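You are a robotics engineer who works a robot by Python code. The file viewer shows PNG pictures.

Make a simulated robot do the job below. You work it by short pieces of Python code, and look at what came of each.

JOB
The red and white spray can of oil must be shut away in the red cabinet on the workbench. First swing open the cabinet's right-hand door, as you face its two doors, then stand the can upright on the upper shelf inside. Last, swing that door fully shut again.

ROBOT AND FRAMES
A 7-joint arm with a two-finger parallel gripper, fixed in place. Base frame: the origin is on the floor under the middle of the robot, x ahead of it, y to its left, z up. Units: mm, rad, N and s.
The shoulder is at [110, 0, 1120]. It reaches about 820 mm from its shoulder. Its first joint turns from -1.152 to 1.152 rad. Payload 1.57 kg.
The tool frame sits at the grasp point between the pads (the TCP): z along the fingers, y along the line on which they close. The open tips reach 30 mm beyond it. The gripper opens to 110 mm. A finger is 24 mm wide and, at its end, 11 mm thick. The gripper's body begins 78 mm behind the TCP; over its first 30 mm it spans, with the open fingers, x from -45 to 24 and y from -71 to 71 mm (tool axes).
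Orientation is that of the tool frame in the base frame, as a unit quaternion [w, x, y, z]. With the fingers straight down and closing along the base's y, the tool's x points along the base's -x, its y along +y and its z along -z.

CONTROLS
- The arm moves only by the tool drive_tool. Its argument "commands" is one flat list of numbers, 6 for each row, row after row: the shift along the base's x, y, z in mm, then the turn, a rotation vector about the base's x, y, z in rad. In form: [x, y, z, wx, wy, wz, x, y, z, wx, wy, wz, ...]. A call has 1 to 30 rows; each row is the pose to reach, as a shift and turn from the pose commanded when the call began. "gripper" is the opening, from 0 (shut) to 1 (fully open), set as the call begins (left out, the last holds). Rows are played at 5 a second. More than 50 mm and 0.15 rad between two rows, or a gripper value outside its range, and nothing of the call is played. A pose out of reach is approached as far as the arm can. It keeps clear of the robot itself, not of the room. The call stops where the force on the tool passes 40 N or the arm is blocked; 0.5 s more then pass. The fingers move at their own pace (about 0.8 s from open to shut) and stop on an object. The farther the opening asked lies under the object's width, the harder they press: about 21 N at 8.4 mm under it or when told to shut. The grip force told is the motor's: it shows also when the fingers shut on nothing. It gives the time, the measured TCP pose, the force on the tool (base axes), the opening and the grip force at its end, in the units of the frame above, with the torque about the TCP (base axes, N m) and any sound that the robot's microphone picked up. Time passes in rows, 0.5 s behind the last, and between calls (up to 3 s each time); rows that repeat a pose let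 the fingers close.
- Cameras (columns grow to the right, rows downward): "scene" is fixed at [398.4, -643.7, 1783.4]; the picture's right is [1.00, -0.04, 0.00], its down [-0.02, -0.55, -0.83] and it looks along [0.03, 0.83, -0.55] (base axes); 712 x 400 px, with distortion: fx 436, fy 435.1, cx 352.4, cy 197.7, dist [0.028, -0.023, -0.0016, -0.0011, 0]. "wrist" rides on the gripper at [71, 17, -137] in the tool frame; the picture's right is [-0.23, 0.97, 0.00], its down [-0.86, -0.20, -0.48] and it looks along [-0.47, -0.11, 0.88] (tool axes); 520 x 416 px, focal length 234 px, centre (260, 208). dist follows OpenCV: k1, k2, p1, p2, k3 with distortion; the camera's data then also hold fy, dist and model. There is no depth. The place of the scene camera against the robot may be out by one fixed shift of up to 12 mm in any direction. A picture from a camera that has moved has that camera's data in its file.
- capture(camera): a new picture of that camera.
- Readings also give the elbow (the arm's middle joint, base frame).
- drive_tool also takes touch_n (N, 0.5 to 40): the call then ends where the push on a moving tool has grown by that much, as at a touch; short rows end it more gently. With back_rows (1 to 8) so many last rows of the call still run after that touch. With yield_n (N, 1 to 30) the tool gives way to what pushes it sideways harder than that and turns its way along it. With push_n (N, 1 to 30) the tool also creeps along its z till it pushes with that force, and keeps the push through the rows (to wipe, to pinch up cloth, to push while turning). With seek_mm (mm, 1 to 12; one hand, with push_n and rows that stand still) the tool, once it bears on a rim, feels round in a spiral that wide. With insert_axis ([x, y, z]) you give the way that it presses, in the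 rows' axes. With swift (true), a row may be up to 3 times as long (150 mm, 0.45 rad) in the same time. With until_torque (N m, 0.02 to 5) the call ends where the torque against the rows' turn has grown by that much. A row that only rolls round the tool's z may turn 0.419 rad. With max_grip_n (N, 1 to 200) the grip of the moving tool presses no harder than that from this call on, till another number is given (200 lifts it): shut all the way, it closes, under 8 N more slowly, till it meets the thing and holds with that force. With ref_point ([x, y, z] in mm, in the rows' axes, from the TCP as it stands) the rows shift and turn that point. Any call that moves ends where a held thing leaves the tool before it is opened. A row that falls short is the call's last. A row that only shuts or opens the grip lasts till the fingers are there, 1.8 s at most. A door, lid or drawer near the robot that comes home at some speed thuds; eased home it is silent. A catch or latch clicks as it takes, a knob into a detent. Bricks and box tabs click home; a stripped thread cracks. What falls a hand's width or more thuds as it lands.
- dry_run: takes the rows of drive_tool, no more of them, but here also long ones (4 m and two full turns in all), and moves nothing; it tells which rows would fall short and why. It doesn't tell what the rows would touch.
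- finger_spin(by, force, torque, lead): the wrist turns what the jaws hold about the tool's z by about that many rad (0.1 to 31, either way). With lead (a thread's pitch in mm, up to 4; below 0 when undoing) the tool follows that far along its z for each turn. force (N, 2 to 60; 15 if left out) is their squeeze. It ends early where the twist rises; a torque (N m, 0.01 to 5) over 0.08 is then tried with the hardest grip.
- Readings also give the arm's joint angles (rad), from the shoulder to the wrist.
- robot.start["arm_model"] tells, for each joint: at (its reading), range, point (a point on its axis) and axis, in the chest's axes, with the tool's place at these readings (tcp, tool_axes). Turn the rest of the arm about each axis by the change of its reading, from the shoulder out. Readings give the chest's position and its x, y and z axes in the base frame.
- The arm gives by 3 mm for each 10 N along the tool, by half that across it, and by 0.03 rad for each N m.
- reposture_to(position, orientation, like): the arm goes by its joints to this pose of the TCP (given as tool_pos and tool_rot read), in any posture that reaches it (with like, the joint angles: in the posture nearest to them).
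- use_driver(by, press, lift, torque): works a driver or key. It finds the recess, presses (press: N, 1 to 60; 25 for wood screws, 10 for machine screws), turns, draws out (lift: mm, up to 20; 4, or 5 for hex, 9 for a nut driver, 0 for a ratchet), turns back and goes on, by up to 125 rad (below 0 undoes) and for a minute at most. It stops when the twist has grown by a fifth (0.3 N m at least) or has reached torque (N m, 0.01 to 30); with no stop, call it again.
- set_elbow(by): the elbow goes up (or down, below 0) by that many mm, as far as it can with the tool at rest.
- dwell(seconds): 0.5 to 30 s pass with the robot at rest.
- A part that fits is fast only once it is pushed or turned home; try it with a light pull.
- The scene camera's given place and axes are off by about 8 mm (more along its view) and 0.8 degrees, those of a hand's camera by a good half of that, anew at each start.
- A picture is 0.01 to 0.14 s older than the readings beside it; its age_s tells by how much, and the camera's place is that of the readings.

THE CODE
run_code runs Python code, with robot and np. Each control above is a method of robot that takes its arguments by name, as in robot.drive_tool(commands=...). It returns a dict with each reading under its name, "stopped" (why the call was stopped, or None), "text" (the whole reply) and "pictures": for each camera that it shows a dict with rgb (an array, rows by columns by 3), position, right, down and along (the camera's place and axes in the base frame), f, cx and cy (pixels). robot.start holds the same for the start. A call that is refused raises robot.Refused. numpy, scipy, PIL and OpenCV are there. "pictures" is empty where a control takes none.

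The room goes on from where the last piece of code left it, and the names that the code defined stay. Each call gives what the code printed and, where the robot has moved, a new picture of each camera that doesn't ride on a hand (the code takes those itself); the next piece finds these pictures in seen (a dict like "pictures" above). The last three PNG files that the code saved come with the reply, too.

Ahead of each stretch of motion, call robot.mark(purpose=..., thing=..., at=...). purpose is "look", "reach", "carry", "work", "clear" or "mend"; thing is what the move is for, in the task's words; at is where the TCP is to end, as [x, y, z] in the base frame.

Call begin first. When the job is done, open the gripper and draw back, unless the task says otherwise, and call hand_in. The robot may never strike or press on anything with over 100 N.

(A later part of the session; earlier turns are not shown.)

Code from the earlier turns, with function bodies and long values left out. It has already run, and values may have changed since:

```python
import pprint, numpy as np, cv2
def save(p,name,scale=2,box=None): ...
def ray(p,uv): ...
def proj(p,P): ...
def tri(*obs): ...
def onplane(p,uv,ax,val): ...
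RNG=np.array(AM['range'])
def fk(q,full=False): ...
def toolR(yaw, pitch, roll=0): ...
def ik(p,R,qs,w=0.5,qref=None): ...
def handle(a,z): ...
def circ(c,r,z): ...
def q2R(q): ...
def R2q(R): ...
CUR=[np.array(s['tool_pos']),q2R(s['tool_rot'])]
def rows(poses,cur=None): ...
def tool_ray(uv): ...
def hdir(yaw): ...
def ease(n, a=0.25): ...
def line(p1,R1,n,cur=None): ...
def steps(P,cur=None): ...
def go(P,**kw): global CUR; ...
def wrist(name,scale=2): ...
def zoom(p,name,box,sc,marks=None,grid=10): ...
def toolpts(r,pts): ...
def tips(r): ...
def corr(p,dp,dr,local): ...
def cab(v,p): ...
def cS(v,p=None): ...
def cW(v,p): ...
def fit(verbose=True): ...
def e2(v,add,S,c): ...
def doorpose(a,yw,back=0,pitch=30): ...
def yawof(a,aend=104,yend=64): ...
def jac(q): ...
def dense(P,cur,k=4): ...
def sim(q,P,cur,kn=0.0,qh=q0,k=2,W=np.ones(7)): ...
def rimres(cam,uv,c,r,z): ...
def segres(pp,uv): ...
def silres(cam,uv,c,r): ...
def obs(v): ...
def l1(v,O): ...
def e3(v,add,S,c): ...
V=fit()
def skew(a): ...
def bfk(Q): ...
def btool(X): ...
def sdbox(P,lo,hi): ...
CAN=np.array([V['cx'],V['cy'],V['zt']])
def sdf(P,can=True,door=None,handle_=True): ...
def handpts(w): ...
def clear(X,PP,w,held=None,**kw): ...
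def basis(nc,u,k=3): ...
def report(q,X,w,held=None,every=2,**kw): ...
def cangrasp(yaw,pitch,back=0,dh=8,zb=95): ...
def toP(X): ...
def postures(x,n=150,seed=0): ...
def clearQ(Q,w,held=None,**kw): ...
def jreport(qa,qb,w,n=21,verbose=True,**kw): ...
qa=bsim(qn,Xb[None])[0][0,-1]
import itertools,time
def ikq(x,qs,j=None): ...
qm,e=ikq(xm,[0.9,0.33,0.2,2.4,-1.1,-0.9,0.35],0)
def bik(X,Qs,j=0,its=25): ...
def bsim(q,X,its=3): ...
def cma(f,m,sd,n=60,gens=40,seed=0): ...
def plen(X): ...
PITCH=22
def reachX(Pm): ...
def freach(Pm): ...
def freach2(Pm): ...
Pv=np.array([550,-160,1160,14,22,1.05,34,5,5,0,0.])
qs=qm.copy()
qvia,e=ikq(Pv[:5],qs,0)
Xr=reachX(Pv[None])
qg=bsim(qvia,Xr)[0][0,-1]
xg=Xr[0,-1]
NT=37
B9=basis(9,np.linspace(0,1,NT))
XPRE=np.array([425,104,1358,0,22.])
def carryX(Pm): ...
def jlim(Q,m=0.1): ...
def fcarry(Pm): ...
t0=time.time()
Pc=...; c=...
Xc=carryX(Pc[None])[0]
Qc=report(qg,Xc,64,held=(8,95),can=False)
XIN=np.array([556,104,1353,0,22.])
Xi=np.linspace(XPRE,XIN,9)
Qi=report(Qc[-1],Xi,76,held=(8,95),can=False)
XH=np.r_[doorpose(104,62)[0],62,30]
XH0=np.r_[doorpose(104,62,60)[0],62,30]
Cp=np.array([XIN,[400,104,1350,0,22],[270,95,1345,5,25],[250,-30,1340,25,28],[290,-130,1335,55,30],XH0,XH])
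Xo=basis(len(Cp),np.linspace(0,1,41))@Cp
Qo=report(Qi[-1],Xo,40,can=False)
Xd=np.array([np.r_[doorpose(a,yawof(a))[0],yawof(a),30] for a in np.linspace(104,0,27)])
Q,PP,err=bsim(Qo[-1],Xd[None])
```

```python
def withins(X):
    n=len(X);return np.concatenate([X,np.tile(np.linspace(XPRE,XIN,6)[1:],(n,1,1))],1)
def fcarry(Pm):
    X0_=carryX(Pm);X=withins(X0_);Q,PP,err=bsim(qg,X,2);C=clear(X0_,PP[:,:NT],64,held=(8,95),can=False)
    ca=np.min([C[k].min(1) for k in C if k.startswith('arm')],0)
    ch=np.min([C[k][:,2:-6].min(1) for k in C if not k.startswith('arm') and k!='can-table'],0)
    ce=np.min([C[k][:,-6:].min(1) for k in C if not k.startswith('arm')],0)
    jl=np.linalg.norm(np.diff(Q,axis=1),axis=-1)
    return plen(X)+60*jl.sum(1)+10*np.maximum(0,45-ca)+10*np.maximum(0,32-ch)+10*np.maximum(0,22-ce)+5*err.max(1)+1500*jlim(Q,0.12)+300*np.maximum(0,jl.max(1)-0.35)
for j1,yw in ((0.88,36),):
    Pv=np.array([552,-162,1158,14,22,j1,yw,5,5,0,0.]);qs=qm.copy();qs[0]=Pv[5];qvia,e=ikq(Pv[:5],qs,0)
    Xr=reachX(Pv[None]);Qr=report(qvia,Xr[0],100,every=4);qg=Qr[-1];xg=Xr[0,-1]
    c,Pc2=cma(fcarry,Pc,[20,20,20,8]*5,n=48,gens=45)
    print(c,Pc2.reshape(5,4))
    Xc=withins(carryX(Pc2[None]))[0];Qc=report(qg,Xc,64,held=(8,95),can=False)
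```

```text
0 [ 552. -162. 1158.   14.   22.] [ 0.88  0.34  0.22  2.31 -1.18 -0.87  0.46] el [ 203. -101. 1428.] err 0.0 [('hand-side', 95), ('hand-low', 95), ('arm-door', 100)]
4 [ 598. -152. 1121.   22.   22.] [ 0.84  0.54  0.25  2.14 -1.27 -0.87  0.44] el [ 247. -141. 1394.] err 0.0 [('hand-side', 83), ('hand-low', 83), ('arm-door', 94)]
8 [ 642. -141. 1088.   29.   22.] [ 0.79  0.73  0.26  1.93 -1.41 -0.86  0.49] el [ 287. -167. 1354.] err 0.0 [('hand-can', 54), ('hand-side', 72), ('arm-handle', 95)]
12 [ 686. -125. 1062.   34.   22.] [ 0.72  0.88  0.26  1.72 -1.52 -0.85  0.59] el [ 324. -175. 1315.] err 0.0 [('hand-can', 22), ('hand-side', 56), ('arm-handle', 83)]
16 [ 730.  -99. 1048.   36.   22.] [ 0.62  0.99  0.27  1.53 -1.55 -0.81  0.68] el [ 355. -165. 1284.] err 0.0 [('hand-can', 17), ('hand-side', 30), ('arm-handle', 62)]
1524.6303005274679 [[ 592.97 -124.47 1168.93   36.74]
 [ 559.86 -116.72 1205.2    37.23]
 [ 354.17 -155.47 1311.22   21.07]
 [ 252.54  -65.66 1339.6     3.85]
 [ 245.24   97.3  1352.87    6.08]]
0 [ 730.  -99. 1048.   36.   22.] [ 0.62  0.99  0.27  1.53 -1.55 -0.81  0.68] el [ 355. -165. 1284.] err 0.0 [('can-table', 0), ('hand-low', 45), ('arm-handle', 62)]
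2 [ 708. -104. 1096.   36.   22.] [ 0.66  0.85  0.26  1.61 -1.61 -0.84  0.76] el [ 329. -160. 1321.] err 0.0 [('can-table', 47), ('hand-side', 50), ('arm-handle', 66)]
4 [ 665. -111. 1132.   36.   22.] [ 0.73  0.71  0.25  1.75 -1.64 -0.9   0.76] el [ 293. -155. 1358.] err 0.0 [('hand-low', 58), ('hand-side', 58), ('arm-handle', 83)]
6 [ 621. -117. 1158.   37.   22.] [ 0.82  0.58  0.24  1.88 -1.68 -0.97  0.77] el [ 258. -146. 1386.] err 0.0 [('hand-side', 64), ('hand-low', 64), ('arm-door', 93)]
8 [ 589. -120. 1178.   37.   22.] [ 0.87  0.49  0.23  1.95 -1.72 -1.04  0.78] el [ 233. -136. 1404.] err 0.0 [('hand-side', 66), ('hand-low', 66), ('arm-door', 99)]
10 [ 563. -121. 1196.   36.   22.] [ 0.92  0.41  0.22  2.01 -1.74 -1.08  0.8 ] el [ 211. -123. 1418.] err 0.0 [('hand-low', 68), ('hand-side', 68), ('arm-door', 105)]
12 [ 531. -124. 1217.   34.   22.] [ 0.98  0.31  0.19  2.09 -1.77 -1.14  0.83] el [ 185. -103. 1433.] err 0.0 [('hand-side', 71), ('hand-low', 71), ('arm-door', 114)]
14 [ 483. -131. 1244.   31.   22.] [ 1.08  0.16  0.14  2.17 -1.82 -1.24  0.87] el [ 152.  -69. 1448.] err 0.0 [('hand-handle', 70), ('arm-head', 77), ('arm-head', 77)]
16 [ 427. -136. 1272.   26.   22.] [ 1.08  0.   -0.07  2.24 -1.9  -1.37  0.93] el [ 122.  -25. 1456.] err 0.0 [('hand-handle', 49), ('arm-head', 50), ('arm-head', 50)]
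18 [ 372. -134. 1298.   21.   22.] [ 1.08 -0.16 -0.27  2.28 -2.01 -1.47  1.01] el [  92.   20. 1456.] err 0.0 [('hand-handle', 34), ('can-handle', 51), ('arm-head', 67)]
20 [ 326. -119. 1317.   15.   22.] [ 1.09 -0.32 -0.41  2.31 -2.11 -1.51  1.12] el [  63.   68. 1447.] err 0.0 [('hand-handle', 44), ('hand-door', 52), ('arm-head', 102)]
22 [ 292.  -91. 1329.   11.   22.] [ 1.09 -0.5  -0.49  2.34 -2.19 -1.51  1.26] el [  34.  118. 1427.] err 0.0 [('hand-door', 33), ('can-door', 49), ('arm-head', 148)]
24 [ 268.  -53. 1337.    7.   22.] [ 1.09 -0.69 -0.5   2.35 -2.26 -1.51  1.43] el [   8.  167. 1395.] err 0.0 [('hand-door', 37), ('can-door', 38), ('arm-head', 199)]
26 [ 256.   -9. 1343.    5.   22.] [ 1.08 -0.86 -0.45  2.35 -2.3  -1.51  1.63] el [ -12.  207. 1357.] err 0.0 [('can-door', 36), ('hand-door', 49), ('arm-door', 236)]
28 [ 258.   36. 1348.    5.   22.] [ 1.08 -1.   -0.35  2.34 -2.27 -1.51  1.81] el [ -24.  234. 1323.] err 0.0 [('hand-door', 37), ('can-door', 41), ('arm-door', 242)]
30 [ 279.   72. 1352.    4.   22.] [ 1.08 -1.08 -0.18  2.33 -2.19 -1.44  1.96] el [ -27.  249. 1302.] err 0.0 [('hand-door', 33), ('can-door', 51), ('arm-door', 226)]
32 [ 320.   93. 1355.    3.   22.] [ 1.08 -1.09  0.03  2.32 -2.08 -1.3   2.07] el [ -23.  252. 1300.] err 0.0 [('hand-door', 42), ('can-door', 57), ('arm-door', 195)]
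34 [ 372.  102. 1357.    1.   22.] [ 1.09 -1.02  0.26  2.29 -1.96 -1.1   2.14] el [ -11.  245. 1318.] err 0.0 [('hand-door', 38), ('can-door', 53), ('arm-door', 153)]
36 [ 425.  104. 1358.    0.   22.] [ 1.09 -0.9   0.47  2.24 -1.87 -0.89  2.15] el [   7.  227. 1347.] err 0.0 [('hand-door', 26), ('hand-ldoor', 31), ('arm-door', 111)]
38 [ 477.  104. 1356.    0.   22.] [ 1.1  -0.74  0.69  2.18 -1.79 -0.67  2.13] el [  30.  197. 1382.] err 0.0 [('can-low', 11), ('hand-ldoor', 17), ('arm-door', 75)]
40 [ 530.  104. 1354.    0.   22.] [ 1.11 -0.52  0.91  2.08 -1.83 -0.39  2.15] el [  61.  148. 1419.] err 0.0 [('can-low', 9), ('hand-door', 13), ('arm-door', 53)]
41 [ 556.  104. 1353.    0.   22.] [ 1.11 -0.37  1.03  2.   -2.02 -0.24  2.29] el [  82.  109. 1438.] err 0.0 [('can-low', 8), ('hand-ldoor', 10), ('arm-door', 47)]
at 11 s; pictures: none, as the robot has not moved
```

```python
PITCH=28;XPRE[4]=XIN[4]=28
Pv=np.array([550,-162,1155,12,26,0.95,32,5,5,0,0.]);qs=qm.copy();qs[0]=Pv[5];qvia,e=ikq(Pv[:5],qs,0)
print(qvia,jreport(qa,qvia,30,n=15))
Xr=reachX(Pv[None]);Qr=report(qvia,Xr[0],100,every=4);qg=Qr[-1];xg=Xr[0,-1]
Xc=withins(carryX(Pc[None]))[0];Qc=report(qg,Xc,64,held=(8,95),can=False,every=4)
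Xb_=np.array([np.r_[CUR[0]-b*hdir(62),62,30] for b in 55*ease(4)])
print(robot.dry_run(commands=rows(toP(Xb_)))['text'])
```

```text
0 [ 358.  -96. 1328.] yaw 62 pitch 30 roll -0 el [  36. -197. 1384.] wr [ 262. -277. 1447.] [('arm-head', 25), ('hand-handle', 27), ('hand-door', 41)]
1 [ 376. -113. 1327.] yaw 46 pitch 36 roll -3 el [  20. -165. 1400.] wr [ 243. -251. 1467.] [('hand-handle', 25), ('arm-head', 40), ('hand-door', 64)]
2 [ 393. -135. 1329.] yaw 29 pitch 40 roll -8 el [  11. -133. 1414.] wr [ 234. -222. 1481.] [('hand-handle', 52), ('arm-head', 63), ('hand-head', 85)]
3 [ 409. -158. 1335.] yaw 12 pitch 41 roll -14 el [  11. -101. 1426.] wr [ 233. -194. 1489.] [('hand-handle', 75), ('arm-head', 89), ('hand-door', 94)]
4 [ 424. -179. 1342.] yaw -3 pitch 39 roll -20 el [  17.  -72. 1436.] wr [ 241. -170. 1491.] [('hand-handle', 71), ('hand-door', 97), ('arm-head', 115)]
5 [ 441. -197. 1348.] yaw -14 pitch 36 roll -26 el [  30.  -47. 1444.] wr [ 254. -150. 1486.] [('hand-handle', 72), ('hand-door', 95), ('arm-door', 106)]
6 [ 459. -211. 1350.] yaw -22 pitch 32 roll -32 el [  48.  -27. 1451.] wr [ 272. -137. 1476.] [('hand-handle', 69), ('arm-door', 85), ('hand-door', 95)]
7 [ 480. -220. 1346.] yaw -26 pitch 29 roll -35 el [  70.  -13. 1455.] wr [ 293. -130. 1459.] [('hand-handle', 66), ('arm-door', 71), ('hand-door', 84)]
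8 [ 502. -225. 1333.] yaw -27 pitch 26 roll -37 el [  94.   -6. 1457.] wr [ 312. -130. 1438.] [('arm-door', 66), ('arm-handle', 70), ('hand-handle', 70)]
9 [ 524. -227. 1310.] yaw -25 pitch 25 roll -37 el [ 118.   -6. 1457.] wr [ 330. -137. 1412.] [('arm-handle', 57), ('arm-door', 60), ('hand-handle', 65)]
10 [ 542. -224. 1280.] yaw -21 pitch 26 roll -34 el [ 141.  -14. 1456.] wr [ 343. -148. 1383.] [('arm-handle', 58), ('arm-door', 61), ('hand-handle', 69)]
11 [ 555. -217. 1244.] yaw -15 pitch 27 roll -29 el [ 161.  -27. 1453.] wr [ 351. -162. 1352.] [('arm-door', 64), ('arm-handle', 67), ('hand-handle', 80)]
12 [ 560. -204. 1208.] yaw -7 pitch 28 roll -22 el [ 177.  -47. 1448.] wr [ 353. -178. 1320.] [('arm-door', 75), ('arm-handle', 78), ('hand-handle', 92)]
13 [ 559. -185. 1176.] yaw 2 pitch 28 roll -12 el [ 188.  -71. 1441.] wr [ 350. -193. 1289.] [('arm-door', 87), ('arm-handle', 92), ('hand-handle', 97)]
14 [ 550. -162. 1155.] yaw 12 pitch 26 roll -0 el [ 192.  -98. 1433.] wr [ 342. -206. 1259.] [('hand-handle', 94), ('arm-door', 103), ('arm-handle', 109)]
[ 0.95  0.31  0.34  2.31 -1.18 -0.73  0.5 ] (141, 419, [('hand-handle', 25), ('arm-head', 25), ('hand-door', 41)])
0 [ 550. -162. 1155.   12.   26.] [ 0.95  0.31  0.34  2.31 -1.18 -0.73  0.5 ] el [ 192.  -98. 1433.] err 0.0 [('hand-handle', 94), ('hand-side', 96), ('arm-door', 103)]
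4 [ 596. -150. 1119.   19.   27.] [ 0.89  0.5   0.36  2.15 -1.25 -0.71  0.47] el [ 235. -136. 1403.] err 0.0 [('hand-side', 82), ('hand-low', 82), ('arm-door', 98)]
8 [ 640. -139. 1087.   26.   27.] [ 0.83  0.68  0.37  1.97 -1.39 -0.67  0.52] el [ 274. -163. 1366.] err 0.0 [('hand-can', 56), ('hand-side', 70), ('arm-handle', 98)]
12 [ 684. -123. 1062.   30.   28.] [ 0.75  0.83  0.37  1.77 -1.53 -0.65  0.63] el [ 311. -172. 1330.] err 0.0 [('hand-can', 23), ('hand-low', 54), ('arm-handle', 86)]
16 [ 730.  -98. 1048.   32.   28.] [ 0.64  0.94  0.36  1.57 -1.6  -0.61  0.75] el [ 346. -163. 1299.] err 0.0 [('hand-can', 18), ('hand-side', 29), ('arm-handle', 63)]
0 [ 730.  -98. 1048.   32.   28.] [ 0.64  0.94  0.36  1.57 -1.6  -0.61  0.75] el [ 346. -163. 1299.] err 0.0 [('can-table', 0), ('hand-side', 45), ('arm-handle', 63)]
4 [ 667. -116. 1134.   32.   28.] [ 0.76  0.66  0.33  1.75 -1.73 -0.73  0.9 ] el [ 281. -150. 1370.] err 0.0 [('hand-low', 62), ('hand-side', 62), ('arm-handle', 83)]
8 [ 582. -130. 1189.   32.   28.] [ 0.94  0.42  0.3   1.94 -1.82 -0.92  0.95] el [ 212. -125. 1417.] err 0.0 [('hand-side', 77), ('hand-low', 77), ('arm-door', 106)]
12 [ 513. -136. 1232.   30.   28.] [ 1.08  0.21  0.25  2.06 -1.89 -1.08  1.  ] el [ 162.  -81. 1444.] err 0.0 [('hand-handle', 81), ('hand-low', 82), ('arm-head', 109)]
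16 [ 424. -144. 1278.   21.   28.] [ 1.08 -0.06 -0.07  2.19 -1.98 -1.28  1.09] el [ 112.   -5. 1457.] err 0.0 [('hand-handle', 54), ('arm-head', 63), ('arm-head', 63)]
20 [ 330. -121. 1320.   11.   28.] [ 1.12 -0.37 -0.33  2.24 -2.16 -1.43  1.29] el [  60.   84. 1443.] err 0.0 [('hand-handle', 40), ('can-handle', 54), ('arm-head', 118)]
24 [ 263.  -53. 1351.    4.   28.] [ 1.11 -0.7  -0.44  2.21 -2.34 -1.54  1.6 ] el [  14.  172. 1394.] err 0.0 [('hand-door', 40), ('can-door', 42), ('arm-head', 212)]
28 [ 257.   37. 1365.    1.   28.] [ 1.11 -0.97 -0.28  2.17 -2.34 -1.57  1.96] el [ -12.  232. 1333.] err 0.0 [('hand-door', 41), ('can-door', 42), ('arm-door', 234)]
32 [ 322.   93. 1363.    0.   28.] [ 1.11 -1.03  0.06  2.17 -2.18 -1.37  2.2 ] el [ -10.  247. 1316.] err 0.0 [('hand-door', 41), ('can-door', 56), ('arm-door', 186)]
36 [ 425.  104. 1358.    0.   28.] [ 1.12 -0.85  0.47  2.13 -2.02 -0.99  2.27] el [  18.  219. 1360.] err 0.0 [('hand-door', 26), ('hand-ldoor', 31), ('arm-door', 103)]
40 [ 530.  104. 1354.    0.   28.] [ 1.12 -0.46  0.89  1.93 -2.24 -0.52  2.51] el [  71.  130. 1429.] err 0.3 [('can-low', 9), ('hand-door', 11), ('arm-door', 51)]
41 [ 556.  104. 1353.    0.   28.] [ 1.12 -0.28  1.04  1.8  -2.64 -0.42  2.84] el [  96.   83. 1447.] err 0.1 [('can-low', 8), ('hand-ldoor', 10), ('arm-door', 45)]
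every row is in reach
at 11 s; pictures: scene
```

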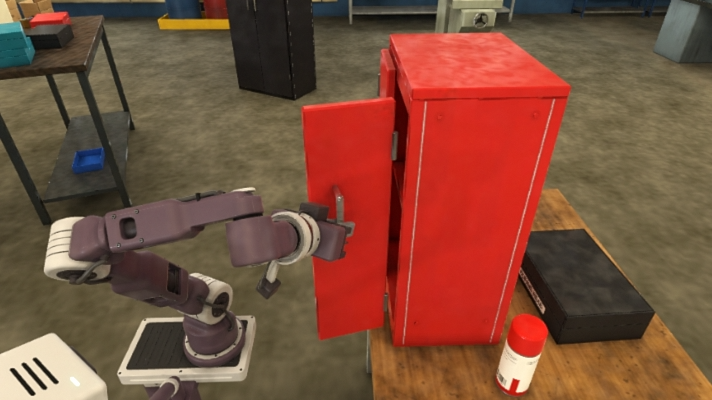

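```python
def flip(q): return q+np.array([0,0,0,0,np.pi,-2*q[5],-np.pi])
for PITCH,j1 in ((25,0.95),):
    XPRE[4]=XIN[4]=PITCH
    Pv=np.array([550,-162,1155,16,26,j1,32,5,5,0,0.]);qs=flip(qm);qs[0]=Pv[5];qvia,e=ikq(Pv[:5],qs,0)
    print(qvia,jreport(qa,qvia,30,n=15))
    Xr=reachX(Pv[None]);Qr=report(qvia,Xr[0],100,every=4);qg=Qr[-1];xg=Xr[0,-1]
    Xc=withins(carryX(Pc[None]))[0];Qc=report(qg,Xc,64,held=(8,95),can=False,every=4)
```

```text
0 [ 358.  -96. 1328.] yaw 62 pitch 30 roll -0 el [  36. -197. 1384.] wr [ 262. -277. 1447.] [('arm-head', 25), ('hand-handle', 27), ('hand-door', 41)]
1 [ 355.  -75. 1349.] yaw 57 pitch 30 roll -5 el [  20. -164. 1400.] wr [ 244. -248. 1467.] [('hand-handle', 7), ('hand-door', 20), ('arm-head', 43)]
2 [ 359.  -53. 1363.] yaw 53 pitch 30 roll -10 el [  13. -131. 1415.] wr [ 235. -217. 1481.] [('hand-handle', -4), ('hand-door', 0), ('arm-head', 68)]
3 [ 370.  -32. 1369.] yaw 49 pitch 30 roll -13 el [  14.  -99. 1428.] wr [ 236. -188. 1487.] [('hand-door', -8), ('hand-handle', -3), ('hand-side', 92)]
4 [ 386.  -14. 1368.] yaw 46 pitch 30 roll -16 el [  22.  -70. 1438.] wr [ 245. -162. 1488.] [('hand-door', -8), ('hand-handle', 0), ('hand-side', 74)]
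5 [ 407.   -2. 1360.] yaw 44 pitch 31 roll -17 el [  36.  -45. 1446.] wr [ 259. -142. 1481.] [('hand-door', -9), ('hand-handle', -2), ('hand-side', 52)]
6 [ 431.    4. 1347.] yaw 41 pitch 31 roll -18 el [  56.  -26. 1452.] wr [ 278. -130. 1469.] [('hand-door', -8), ('hand-handle', -1), ('hand-side', 28)]
7 [ 457.    2. 1329.] yaw 39 pitch 31 roll -17 el [  79.  -13. 1456.] wr [ 298. -124. 1451.] [('hand-door', -9), ('hand-handle', -3), ('hand-side', 2)]
8 [ 481.   -6. 1307.] yaw 36 pitch 31 roll -16 el [ 105.   -8. 1457.] wr [ 318. -126. 1429.] [('hand-door', -6), ('hand-handle', -5), ('hand-side', -5)]
9 [ 504.  -21. 1283.] yaw 34 pitch 31 roll -15 el [ 130.  -10. 1457.] wr [ 335. -134. 1404.] [('hand-side', -8), ('hand-handle', -3), ('hand-low', 7)]
10 [ 523.  -42. 1257.] yaw 31 pitch 30 roll -13 el [ 154.  -20. 1454.] wr [ 347. -148. 1375.] [('hand-handle', 3), ('hand-side', 3), ('hand-low', 3)]
11 [ 538.  -68. 1230.] yaw 28 pitch 29 roll -10 el [ 174.  -36. 1450.] wr [ 355. -164. 1346.] [('hand-handle', 27), ('hand-side', 30), ('hand-low', 30)]
12 [ 547.  -97. 1204.] yaw 24 pitch 28 roll -7 el [ 189.  -58. 1443.] wr [ 357. -183. 1316.] [('hand-handle', 52), ('hand-side', 60), ('hand-low', 60)]
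13 [ 551. -129. 1179.] yaw 20 pitch 27 roll -4 el [ 199.  -84. 1435.] wr [ 353. -202. 1287.] [('hand-handle', 76), ('arm-door', 90), ('hand-side', 93)]
14 [ 550. -162. 1155.] yaw 16 pitch 26 roll -0 el [ 201. -114. 1425.] wr [ 345. -221. 1259.] [('hand-handle', 102), ('arm-door', 108), ('arm-handle', 117)]
[ 0.95  0.37  0.27  1.88  1.45  0.78 -2.07] (131, 460, [('hand-door', -9), ('hand-side', -8), ('hand-handle', -5)])
0 [ 550. -162. 1155.   16.   26.] [ 0.95  0.37  0.27  1.88  1.45  0.78 -2.07] el [ 201. -114. 1425.] err 0.0 [('hand-side', 94), ('hand-low', 94), ('arm-door', 108)]
4 [ 596. -150. 1119.   22.   26.] [ 0.87  0.55  0.3   1.74  1.43  0.76 -2.12] el [ 244. -147. 1393.] err 0.0 [('hand-side', 82), ('hand-low', 82), ('arm-door', 101)]
8 [ 640. -139. 1087.   27.   25.] [ 0.79  0.72  0.31  1.57  1.36  0.76 -2.1 ] el [ 287. -165. 1356.] err 0.0 [('hand-can', 55), ('hand-side', 70), ('arm-handle', 94)]
12 [ 684. -123. 1062.   31.   25.] [ 0.69  0.86  0.3   1.38  1.29  0.75 -2.03] el [ 325. -166. 1321.] err 0.0 [('hand-can', 22), ('hand-side', 54), ('arm-handle', 74)]
16 [ 730.  -98. 1048.   32.   25.] [ 0.57  0.96  0.28  1.19  1.24  0.73 -1.91] el [ 360. -150. 1291.] err 0.0 [('hand-can', 17), ('hand-side', 29), ('arm-handle', 47)]
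0 [ 730.  -98. 1048.   32.   25.] [ 0.57  0.96  0.28  1.19  1.24  0.73 -1.91] el [ 360. -150. 1291.] err 0.0 [('can-table', 0), ('hand-low', 45), ('arm-handle', 47)]
4 [ 667. -116. 1134.   32.   25.] [ 0.67  0.69  0.26  1.39  1.21  0.84 -1.84] el [ 298. -139. 1364.] err 0.0 [('hand-side', 62), ('hand-low', 62), ('arm-handle', 68)]
8 [ 582. -130. 1189.   32.   25.] [ 0.83  0.45  0.24  1.59  1.2   1.01 -1.85] el [ 229. -120. 1412.] err 0.0 [('hand-side', 77), ('hand-low', 77), ('arm-door', 90)]
12 [ 513. -136. 1232.   30.   25.] [ 0.96  0.24  0.2   1.72  1.2   1.15 -1.82] el [ 177.  -84. 1440.] err 0.0 [('hand-handle', 82), ('hand-side', 82), ('arm-head', 103)]
16 [ 424. -144. 1278.   21.   25.] [ 1.12 -0.03  0.08  1.86  1.18  1.31 -1.75] el [ 121.  -15. 1457.] err 0.0 [('hand-handle', 54), ('arm-head', 60), ('arm-head', 60)]
20 [ 330. -121. 1320.   11.   25.] [ 1.12 -0.34 -0.17  1.95  1.08  1.46 -1.57] el [  69.   76. 1446.] err 0.0 [('hand-handle', 40), ('can-handle', 54), ('arm-head', 117)]
24 [ 263.  -53. 1351.    4.   25.] [ 1.11 -0.68 -0.24  1.95  0.95  1.56 -1.25] el [  20.  170. 1398.] err 0.0 [('hand-door', 40), ('can-door', 42), ('arm-head', 212)]
28 [ 257.   37. 1365.    1.   25.] [ 1.11 -0.96 -0.08  1.91  0.94  1.56 -0.87] el [  -7.  233. 1334.] err 0.0 [('hand-door', 41), ('can-door', 42), ('arm-door', 237)]
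32 [ 322.   93. 1363.    0.   25.] [ 1.11 -1.03  0.24  1.89  1.01  1.35 -0.62] el [  -6.  250. 1314.] err 0.0 [('hand-door', 40), ('can-door', 56), ('arm-door', 191)]
36 [ 425.  104. 1358.    0.   25.] [ 1.12 -0.85  0.64  1.84  1.    0.95 -0.49] el [  20.  222. 1358.] err 0.0 [('hand-door', 26), ('hand-ldoor', 31), ('arm-door', 108)]
40 [ 530.  104. 1354.    0.   25.] [ 1.12 -0.46  1.16  1.75  0.4   0.45  0.02] el [  71.  137. 1426.] err 0.1 [('can-low', 9), ('hand-door', 12), ('arm-door', 52)]
41 [ 556.  104. 1353.    0.   25.] [ 1.12 -0.32  1.33  1.79 -0.13  0.33  0.48] el [  91.  100. 1442.] err 1.6 [('can-low', 8), ('hand-ldoor', 10), ('arm-door', 46)]
at 11 s; pictures: none, as the robot has not moved
```

```python
def armpts(PP,AXS):
    sh,el,wr=PP[...,1,:],PP[...,3,:],PP[...,5,:];u3=AXS[...,2,:];p5=PP[...,4,:];u5=AXS[...,4,:]
    L=[sh+u3*d for d in (130,180,230,280)]+[el]+[p5+u5*d for d in (-20,25,70,115,170)]+[wr]
    return np.stack(L,-2),np.array([45]*4+[56]+[45,45,45,40,40]+[48.])
def clearQ(Q,w,held=None,**kw):
    sh=Q.shape[:-1];p,Rs,PP,ax=bfk(Q.reshape(-1,7));H=handpts(w)
    hp=p[:,None]+np.einsum('nij,kj->nki',Rs,H[:,:3]);ap,ar=armpts(PP,ax);out={}
    for k,d in sdf(hp,**kw).items():out['hand-'+k]=(d-H[:,3]).min(-1)
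    for k,d in sdf(ap,**kw).items():out['arm-'+k]=(d-ar).min(-1)
    if held is not None:
        dh,zb=held;h=Rs[:,:,2]*[1,1,0];h/=np.linalg.norm(h,axis=1,keepdims=True);c=p+dh*h
        O=np.array([[32.2*np.cos(a),32.2*np.sin(a),z-zb] for a in np.linspace(0,2*np.pi,16,endpoint=False) for z in (0,173)])
        for k,d in sdf(c[:,None]+O,**kw).items():out['can-'+k]=d.min(-1)
        rel=ap[:,:5]-c[:,None];d=np.stack([np.linalg.norm(rel[...,:2],axis=-1)-32.2,np.abs(rel[...,2]+zb-87)-87],-1)
        out['can-arm']=(np.linalg.norm(np.maximum(d,0),axis=-1)-ar[:5]).min(-1)
    return {k:v.reshape(sh) for k,v in out.items()},p,Rs,PP
def report(q,X,w,held=None,every=2,**kw):
    Q,PP,err=bsim(q,X[None]);C=clearQ(Q,w,held,**kw)[0]
    for k in list(range(0,len(X)-1,every))+[len(X)-1]:
        best=sorted(C,key=lambda n:C[n][0,k])[:2];ab=min((n for n in C if n.startswith('arm')),key=lambda n:C[n][0,k])
        print(k,X[k].round(0),Q[0,k],'el',PP[0,k,3].round(0),'err',round(err[0,k],1),[(n,int(C[n][0,k])) for n in best+[ab]])
    return Q[0]
def fcarry(Pm):
    X0_=carryX(Pm);X=withins(X0_);Q,PP,err=bsim(qg,X,2);C=clearQ(Q[:,:NT],64,held=(8,95),can=False)[0]
    ca=np.min([C[k].min(1) for k in C if k.startswith('arm')],0)
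    ch=np.min([C[k][:,2:-6].min(1) for k in C if not k.startswith('arm') and k!='can-table'],0)
    ce=np.min([C[k][:,-6:].min(1) for k in C if not k.startswith('arm')],0)
    jl=np.linalg.norm(np.diff(Q,axis=1),axis=-1)
    return plen(X)+60*jl.sum(1)+10*np.maximum(0,40-ca)+10*np.maximum(0,30-ch)+10*np.maximum(0,22-ce)+5*err.max(1)+1500*np.maximum(0,Q[:,-1,0]-0.7)+1500*jlim(Q[:,:,:].clip([-9]*7,[0.9]+[9]*6),0.1)+300*np.maximum(0,jl.max(1)-0.35)
PITCH=22;XPRE[4]=XIN[4]=PITCH
Pv=np.array([552,-162,1158,14,22,0.88,36,5,5,0,0.]);qs=qm.copy();qs[0]=Pv[5];qvia,e=ikq(Pv[:5],qs,0)
Xr=reachX(Pv[None]);Qr=report(qvia,Xr[0],100,every=8);qg=Qr[-1];xg=Xr[0,-1]
for init in ([600,-130,1150,20, 500,-120,1180,0, 360,-130,1200,-20, 240,-60,1280,-30, 260,100,1360,-10],[600,-130,1200,35, 480,-130,1320,35, 340,-130,1430,45, 240,-20,1460,50, 280,110,1400,25]):
    c,Pc2=cma(fcarry,init,[25,25,40,12]*5,n=48,gens=50)
    print(c,Pc2.reshape(5,4))
    Xc=withins(carryX(Pc2[None]))[0];Qc=report(qg,Xc,64,held=(8,95),can=False,every=3)
```

```text
0 [ 552. -162. 1158.   14.   22.] [ 0.88  0.34  0.22  2.31 -1.18 -0.87  0.46] el [ 203. -101. 1428.] err 0.0 [('hand-side', 95), ('hand-low', 95), ('arm-door', 100)]
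8 [ 642. -141. 1088.   29.   22.] [ 0.79  0.73  0.26  1.93 -1.41 -0.86  0.49] el [ 287. -167. 1354.] err 0.0 [('hand-can', 54), ('hand-side', 72), ('arm-handle', 97)]
16 [ 730.  -99. 1048.   36.   22.] [ 0.62  0.99  0.27  1.53 -1.55 -0.81  0.68] el [ 355. -165. 1284.] err 0.0 [('hand-can', 17), ('hand-low', 30), ('arm-handle', 64)]
1463.8563942856927 [[ 567.15 -146.67 1190.57    3.62]
 [ 537.75 -148.6  1205.53   -1.59]
 [ 420.75 -173.23 1335.84  -26.04]
 [ 215.8   -56.44 1331.86  -26.87]
 [ 270.68   97.93 1370.      7.79]]
0 [ 730.  -99. 1048.   36.   22.] [ 0.62  0.99  0.27  1.53 -1.55 -0.81  0.68] el [ 355. -165. 1284.] err 0.0 [('can-table', 0), ('hand-low', 45), ('arm-handle', 64)]
3 [ 681. -114. 1121.   27.   22.] [ 0.69  0.69  0.3   1.85 -1.33 -0.74  0.59] el [ 296. -141. 1364.] err 0.0 [('hand-side', 61), ('hand-low', 61), ('arm-handle', 73)]
6 [ 602. -136. 1171.   11.   22.] [ 0.7   0.35  0.27  2.22 -0.93 -0.7   0.44] el [ 221.  -84. 1428.] err 0.0 [('arm-handle', 50), ('arm-door', 59), ('arm-handle', 50)]
9 [ 555. -147. 1198.    2.   22.] [ 0.69  0.15  0.24  2.36 -0.77 -0.64  0.43] el [ 174.  -44. 1449.] err 0.0 [('arm-handle', 44), ('arm-door', 49), ('arm-handle', 44)]
12 [ 523. -152. 1225.   -5.   22.] [ 0.69  0.    0.24  2.41 -0.71 -0.54  0.49] el [ 135.  -12. 1456.] err 0.0 [('hand-handle', 39), ('arm-door', 44), ('arm-door', 44)]
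15 [ 476. -158. 1270.  -14.   22.] [ 0.68 -0.23  0.19  2.43 -0.8  -0.35  0.72] el [  75.   35. 1454.] err 0.0 [('hand-handle', 30), ('arm-door', 51), ('arm-door', 51)]
18 [ 406. -150. 1313.  -22.   22.] [ 0.3  -0.52 -0.07  2.45 -1.11  0.04  1.08] el [ -26.   40. 1426.] err 0.0 [('hand-handle', 31), ('hand-door', 41), ('arm-door', 94)]
21 [ 322. -111. 1332.  -25.   22.] [-0.05 -0.85  0.05  2.44 -0.88  0.62  1.02] el [-123.  -10. 1363.] err 0.0 [('hand-handle', 41), ('hand-door', 43), ('arm-door', 161)]
24 [ 259.  -50. 1339.  -21.   22.] [-0.15 -1.03  0.31  2.35 -0.61  0.94  0.95] el [-163.  -32. 1314.] err 0.0 [('hand-door', 31), ('can-door', 46), ('arm-door', 230)]
27 [ 251.   19. 1351.  -10.   22.] [-0.23 -1.02  0.46  2.25 -0.47  0.99  0.92] el [-158.  -51. 1317.] err 0.0 [('can-door', 43), ('hand-door', 57), ('arm-head', 243)]
30 [ 288.   74. 1361.    0.   22.] [-0.26 -0.88  0.49  2.22 -0.48  0.83  0.93] el [-129.  -49. 1352.] err 0.0 [('hand-door', 30), ('can-door', 47), ('arm-door', 224)]
33 [ 351.   99. 1361.    1.   22.] [-0.13 -0.71  0.51  2.22 -0.56  0.62  0.99] el [ -90.  -13. 1391.] err 0.0 [('hand-door', 40), ('can-door', 55), ('arm-door', 172)]
36 [ 425.  104. 1358.    0.   22.] [ 0.1  -0.52  0.58  2.19 -0.7   0.42  1.08] el [ -35.   29. 1423.] err 0.0 [('hand-door', 26), ('hand-ldoor', 31), ('arm-door', 113)]
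39 [ 504.  104. 1355.    0.   22.] [ 0.4  -0.33  0.75  2.1  -0.89  0.27  1.21] el [  36.   52. 1445.] err 0.0 [('can-low', 9), ('hand-ldoor', 16), ('arm-door', 64)]
41 [ 556.  104. 1353.    0.   22.] [ 0.7  -0.19  1.01  2.   -1.14  0.24  1.39] el [  89.   49. 1453.] err 0.0 [('can-low', 7), ('hand-ldoor', 9), ('arm-door', 49)]
1969.5017724353243 [[ 615.49 -133.51 1133.53   42.11]
 [ 481.33 -124.34 1249.34   30.84]
 [ 329.77 -144.87 1295.71   20.71]
 [ 251.21  -34.11 1335.2    10.63]
 [ 249.98   88.69 1351.82   16.56]]
0 [ 730.  -99. 1048.   36.   22.] [ 0.62  0.99  0.27  1.53 -1.55 -0.81  0.68] el [ 355. -165. 1284.] err 0.0 [('can-table', 0), ('hand-low', 45), ('arm-handle', 64)]
3 [ 692. -110. 1107.   37.   22.] [ 0.69  0.82  0.25  1.63 -1.66 -0.89  0.78] el [ 318. -163. 1331.] err 0.0 [('hand-side', 56), ('hand-low', 56), ('arm-handle', 76)]
6 [ 621. -124. 1145.   39.   22.] [ 0.83  0.63  0.23  1.84 -1.72 -1.01  0.76] el [ 265. -158. 1375.] err 0.0 [('hand-side', 70), ('hand-low', 70), ('arm-door', 102)]
9 [ 549. -128. 1191.   36.   22.] [ 0.96  0.4   0.2   2.05 -1.76 -1.11  0.77] el [ 205. -124. 1419.] err 0.0 [('hand-side', 75), ('hand-low', 75), ('arm-door', 113)]
12 [ 478. -129. 1238.   31.   22.] [ 1.09  0.16  0.14  2.2  -1.82 -1.24  0.84] el [ 150.  -68. 1448.] err 0.0 [('hand-handle', 66), ('arm-head', 77), ('arm-head', 77)]
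15 [ 407. -132. 1271.   26.   22.] [ 1.09 -0.04 -0.13  2.28 -1.94 -1.41  0.91] el [ 114.  -14. 1457.] err 0.0 [('hand-handle', 40), ('can-handle', 53), ('arm-head', 54)]
18 [ 342. -123. 1295.   21.   22.] [ 1.1  -0.21 -0.37  2.33 -2.09 -1.53  0.98] el [  81.   37. 1454.] err 0.0 [('hand-handle', 36), ('can-handle', 48), ('arm-head', 81)]
21 [ 294.  -87. 1315.   16.   22.] [ 1.1  -0.44 -0.5   2.37 -2.21 -1.58  1.14] el [  44.  101. 1435.] err 0.0 [('hand-door', 30), ('can-door', 44), ('arm-head', 134)]
24 [ 264.  -32. 1331.   13.   22.] [ 1.1  -0.68 -0.51  2.37 -2.29 -1.61  1.36] el [  10.  166. 1396.] err 0.0 [('can-door', 33), ('hand-door', 43), ('arm-head', 199)]
27 [ 256.   25. 1343.   13.   22.] [ 1.09 -0.87 -0.42  2.36 -2.28 -1.63  1.59] el [ -10.  210. 1355.] err 0.0 [('hand-door', 35), ('can-door', 39), ('arm-door', 235)]
30 [ 281.   72. 1351.   11.   22.] [ 1.09 -1.   -0.21  2.36 -2.16 -1.53  1.81] el [ -18.  237. 1323.] err 0.0 [('hand-door', 35), ('can-door', 51), ('arm-door', 218)]
33 [ 346.   97. 1356.    5.   22.] [ 1.09 -1.04  0.13  2.33 -1.99 -1.24  2.03] el [ -13.  247. 1314.] err 0.0 [('hand-door', 40), ('can-door', 55), ('arm-door', 170)]
36 [ 425.  104. 1358.    0.   22.] [ 1.1  -0.91  0.47  2.24 -1.86 -0.91  2.15] el [   9.  230. 1346.] err 0.0 [('hand-door', 26), ('hand-ldoor', 31), ('arm-door', 113)]
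39 [ 504.  104. 1355.    0.   22.] [ 1.11 -0.65  0.8   2.13 -1.78 -0.55  2.12] el [  45.  178. 1399.] err 0.0 [('can-low', 9), ('hand-ldoor', 17), ('arm-door', 55)]
41 [ 556.  104. 1353.    0.   22.] [ 1.11 -0.38  1.04  2.   -2.   -0.24  2.28] el [  82.  111. 1438.] err 0.0 [('can-low', 7), ('hand-ldoor', 10), ('arm-door', 29)]
at 11 s; pictures: none, as the robot has not moved
```

```python
Xb_=np.array([np.r_[CUR[0]-b*hdir(62),62,30] for b in np.r_[0,62*ease(4)]])
print(robot.dry_run(commands=rows(toP(Xb_)))['text'])
robot.mark(purpose='clear',thing="handle of the cabinet's right-hand door",at=[float(x) for x in Xb_[-1,:3]])
r=go(toP(Xb_),gripper=0.22);R6=r
W6=wrist('w6.png')
qa=np.array(r['joint angles'])
Pv=np.array([552,-162,1158,14,22,0.90,34,5,5,0,0.]);qs=qm.copy();qs[0]=Pv[5];qvia,e=ikq(Pv[:5],qs,0)
QQ=qa+(qvia-qa)*np.linspace(0,1,15)[:,None];C,p,Rs,PP=clearQ(QQ,24)
for k in range(15):print(p[k],[(m,int(C[m][k])) for m in sorted(C,key=lambda m:C[m][k])[:3]])
print(qvia)
```

```text
every row is in reach
clock: 12.9
tool_pos: [353.6, -103.6, 1325.7]
tool_rot: [0.431, -0.444, 0.743, 0.257]
force: [-0.6, 0.5, -0.5]
ft_torque: [0.01, 0.01, -0.04]
width: 23.8
grasp_force: 0.1
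joint angles: [-1.058, -0.642, -1.216, 1.494, 0.387, 1.522, -1.225]
elbow: [37.8, -181.7, 1396.9]
joints allow a turn about the tool's z of: [4.538, -1.92]
chest position: [110.8, 0.2, 1120.0]
chest axes: [[1.0, 0.0, 0.0], [0.0, 1.0, 0.0], [0.0, 0.0, 1.0]]
[ 354.33 -102.94 1325.45] [('arm-head', 25), ('hand-handle', 32), ('hand-door', 49)]
[ 374.56 -122.26 1319.28] [('arm-head', 35), ('hand-handle', 36), ('hand-head', 60)]
[ 392.6  -147.61 1317.08] [('arm-head', 56), ('hand-handle', 67), ('hand-head', 77)]
[ 408.44 -175.18 1319.3 ] [('arm-head', 81), ('hand-handle', 87), ('hand-head', 97)]
[ 423.26 -201.36 1324.85] [('hand-handle', 89), ('arm-head', 104), ('arm-door', 105)]
[ 438.84 -223.4  1331.24] [('arm-door', 82), ('hand-handle', 92), ('hand-door', 117)]
[ 456.69 -239.79 1335.14] [('arm-door', 64), ('hand-handle', 89), ('arm-handle', 90)]
[ 477.32 -250.15 1333.12] [('arm-door', 55), ('arm-handle', 64), ('hand-handle', 91)]
[ 499.89 -254.69 1322.55] [('arm-handle', 46), ('arm-door', 51), ('hand-handle', 87)]
[ 522.3  -253.69 1302.38] [('arm-handle', 43), ('arm-door', 49), ('hand-handle', 83)]
[ 541.79 -247.1  1273.66] [('arm-door', 49), ('arm-handle', 50), ('hand-handle', 88)]
[ 555.73 -234.52 1239.6 ] [('arm-door', 55), ('arm-handle', 61), ('hand-handle', 96)]
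[ 562.34 -215.64 1205.14] [('arm-door', 67), ('arm-handle', 72), ('hand-handle', 106)]
[ 561.   -190.89 1176.09] [('arm-door', 82), ('arm-handle', 86), ('hand-handle', 104)]
[ 552. -162. 1158.] [('hand-handle', 99), ('arm-door', 101), ('arm-handle', 103)]
[ 0.9   0.34  0.25  2.31 -1.17 -0.86  0.46]
at 13 s; pictures: scene, w6.png
```

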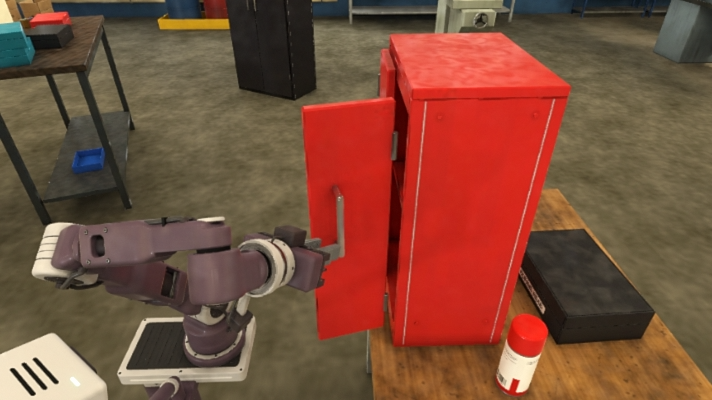

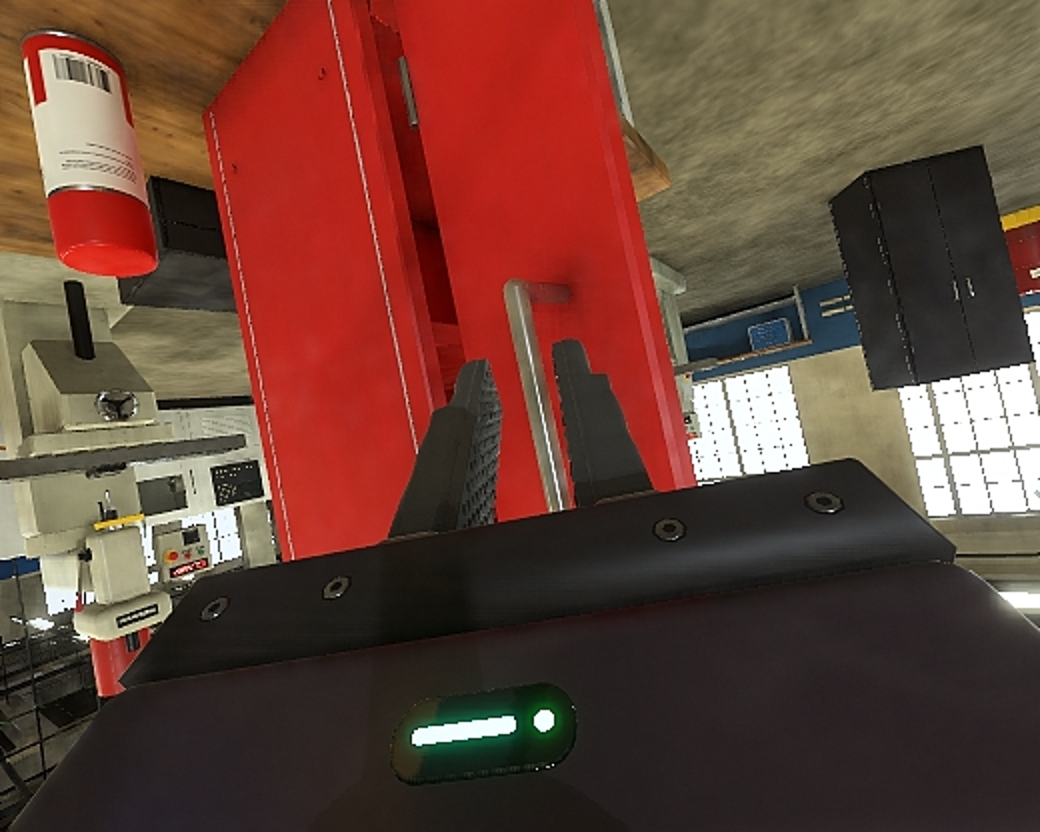

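```python
for Pv in ([535,-170,1175,12,22,0.9,34,5,5,0,0.],[530,-175,1180,12,22,0.95,34,5,5,0,0.],[520,-175,1190,10,22,0.95,34,5,5,0,0.],[525,-170,1170,10,22,0.95,34,5,5,0,0.],[520,-170,1185,8,22,1.0,34,5,5,0,0.]):
    Pv=np.array(Pv);qs=qm.copy();qs[0]=Pv[5];q_,e=ikq(Pv[:5],qs,0)
    QQ=qa+(q_-qa)*np.linspace(0.2,1,18)[:,None];C,p,Rs,PP=clearQ(QQ,24);mn={m:int(C[m].min()) for m in C if 'head' not in m};b=sorted(mn,key=mn.get)[:2]
    X=reachX(Pv[None]);Q,PP,err=bsim(q_,X);C2=clearQ(Q,100)[0];m2={m:int(C2[m].min()) for m in C2 if m.startswith('arm')};b2=sorted(m2,key=m2.get)[:2]
    print(Pv[:7],q_,jreport(qa,q_,30,verbose=False)[:2],[(k,mn[k]) for k in b],'\n   ',Q[0,-1],PP[0,-1,3],[(k,m2[k]) for k in b2])
```

```text
[ 535.  -170.  1175.    12.    22.     0.9   34. ] [ 0.9   0.27  0.18  2.34 -1.23 -0.88  0.53] (160, 439) [('arm-handle', 59), ('arm-door', 62)] 
    [ 0.6   0.97  0.26  1.57 -1.47 -0.79  0.63] [ 355.06 -159.1  1289.91] [('arm-handle', 59), ('arm-door', 68)]
[ 530.   -175.   1180.     12.     22.      0.95   34.  ] [ 0.95  0.26  0.2   2.33 -1.27 -0.89  0.56] (165, 445) [('arm-handle', 64), ('arm-door', 66)] 
    [ 0.62  0.97  0.28  1.57 -1.49 -0.77  0.63] [ 353.44 -162.36 1289.15] [('arm-handle', 62), ('arm-door', 71)]
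[ 520.   -175.   1190.     10.     22.      0.95   34.  ] [ 0.95  0.21  0.19  2.36 -1.26 -0.88  0.58] (164, 434) [('arm-door', 71), ('arm-handle', 71)] 
    [ 0.61  0.97  0.28  1.57 -1.48 -0.77  0.63] [ 353.81 -161.61 1289.34] [('arm-handle', 61), ('arm-door', 70)]
[ 525.   -170.   1170.     10.     22.      0.95   34.  ] [ 0.95  0.25  0.24  2.39 -1.16 -0.87  0.47] (150, 417) [('arm-handle', 59), ('arm-door', 61)] 
    [ 0.63  0.97  0.31  1.57 -1.5  -0.75  0.62] [ 351.69 -165.87 1288.24] [('arm-handle', 66), ('arm-door', 74)]
[ 520. -170. 1185.    8.   22.    1.   34.] [ 1.    0.2   0.3   2.4  -1.15 -0.83  0.52] (146, 402) [('arm-handle', 62), ('arm-door', 63)] 
    [ 0.66  0.98  0.36  1.57 -1.52 -0.72  0.62] [ 348.68 -171.94 1286.41] [('arm-handle', 73), ('arm-door', 79)]
at 13 s; pictures: none, as the robot has not moved
```

```python
Pv=np.array([522,-174,1186,10,22,0.98,34,5,5,0,0.]);qs=qm.copy();qs[0]=Pv[5];qvia,e=ikq(Pv[:5],qs,0);print(qvia)
xg=cangrasp(34,22)
robot.mark(purpose='reach',thing='red and white spray can of oil',at=[float(x) for x in xg[:3]])
r=robot.reposture_to(position=[float(x) for x in Pv[:3]],orientation=[float(x) for x in R2q(toolR(10,22))],like=[float(x) for x in qvia])
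print(r['text']);R7=r
CUR=[Pv[:3].copy(),toolR(10,22)]
W7=wrist('w7.png')
```

```text
[ 0.98  0.22  0.24  2.36 -1.23 -0.87  0.56]
clock: 16.4
tool_pos: [521.9, -174.7, 1186.3]
tool_rot: [0.557, -0.072, 0.827, 0.045]
force: [0.0, 0.2, 0.0]
ft_torque: [-0.01, 0.0, -0.04]
width: 23.8
grasp_force: 0.1
joint angles: [0.932, 0.213, 0.187, 2.365, -1.227, -0.873, 0.553]
elbow: [173.6, -76.4, 1441.0]
chest position: [110.8, 0.2, 1120.0]
chest axes: [[1.0, 0.0, 0.0], [0.0, 1.0, 0.0], [0.0, 0.0, 1.0]]
at 16 s; pictures: scene, w7.png
```

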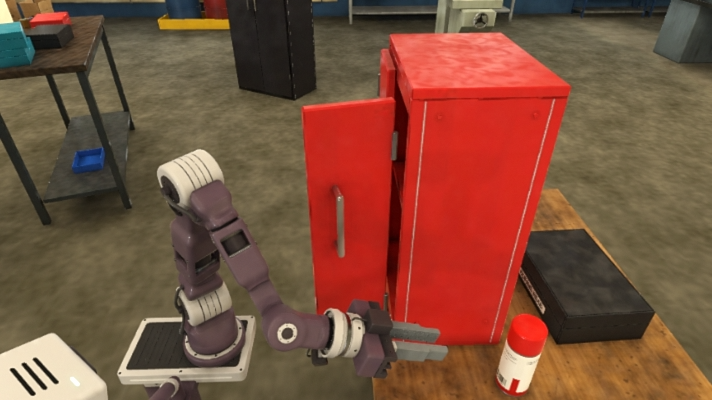

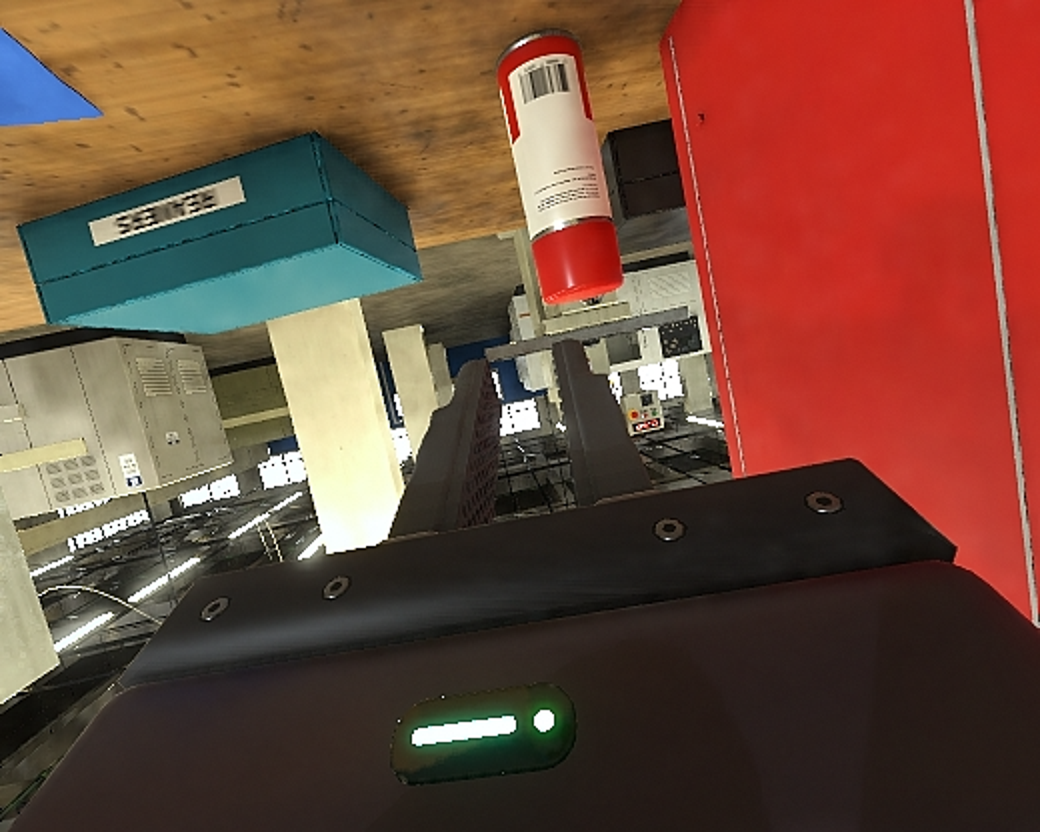

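```python
def canmarks(cam,c,v=None):
    v=v or V;t=np.linspace(0,2*np.pi,24)
    return proj(cam,np.concatenate([np.c_[c[0]+v['cr']*np.cos(t),c[1]+v['cr']*np.sin(t),np.full(24,c[2]+z)] for z in (0,v['cc'],v['ch'])]))
C7=cW(V,W7)
zoom(W7,'a.png',(230,5,340,165),7,canmarks(C7,CAN))
zoom(W6,'b.png',(0,5,110,150),7,canmarks(cW(V,W6),CAN))
for uv in ((157,66),(8,113),(203,104),(51,57)):print(onplane(C7,uv,2,953))
```

```text
[ 768.75 -274.3   953.  ]
[ 828.19 -559.59  953.  ]
[ 962.3  -232.72  953.  ]
[ 705.37 -388.21  953.  ]
at 16 s; pictures: a.png, b.png
```

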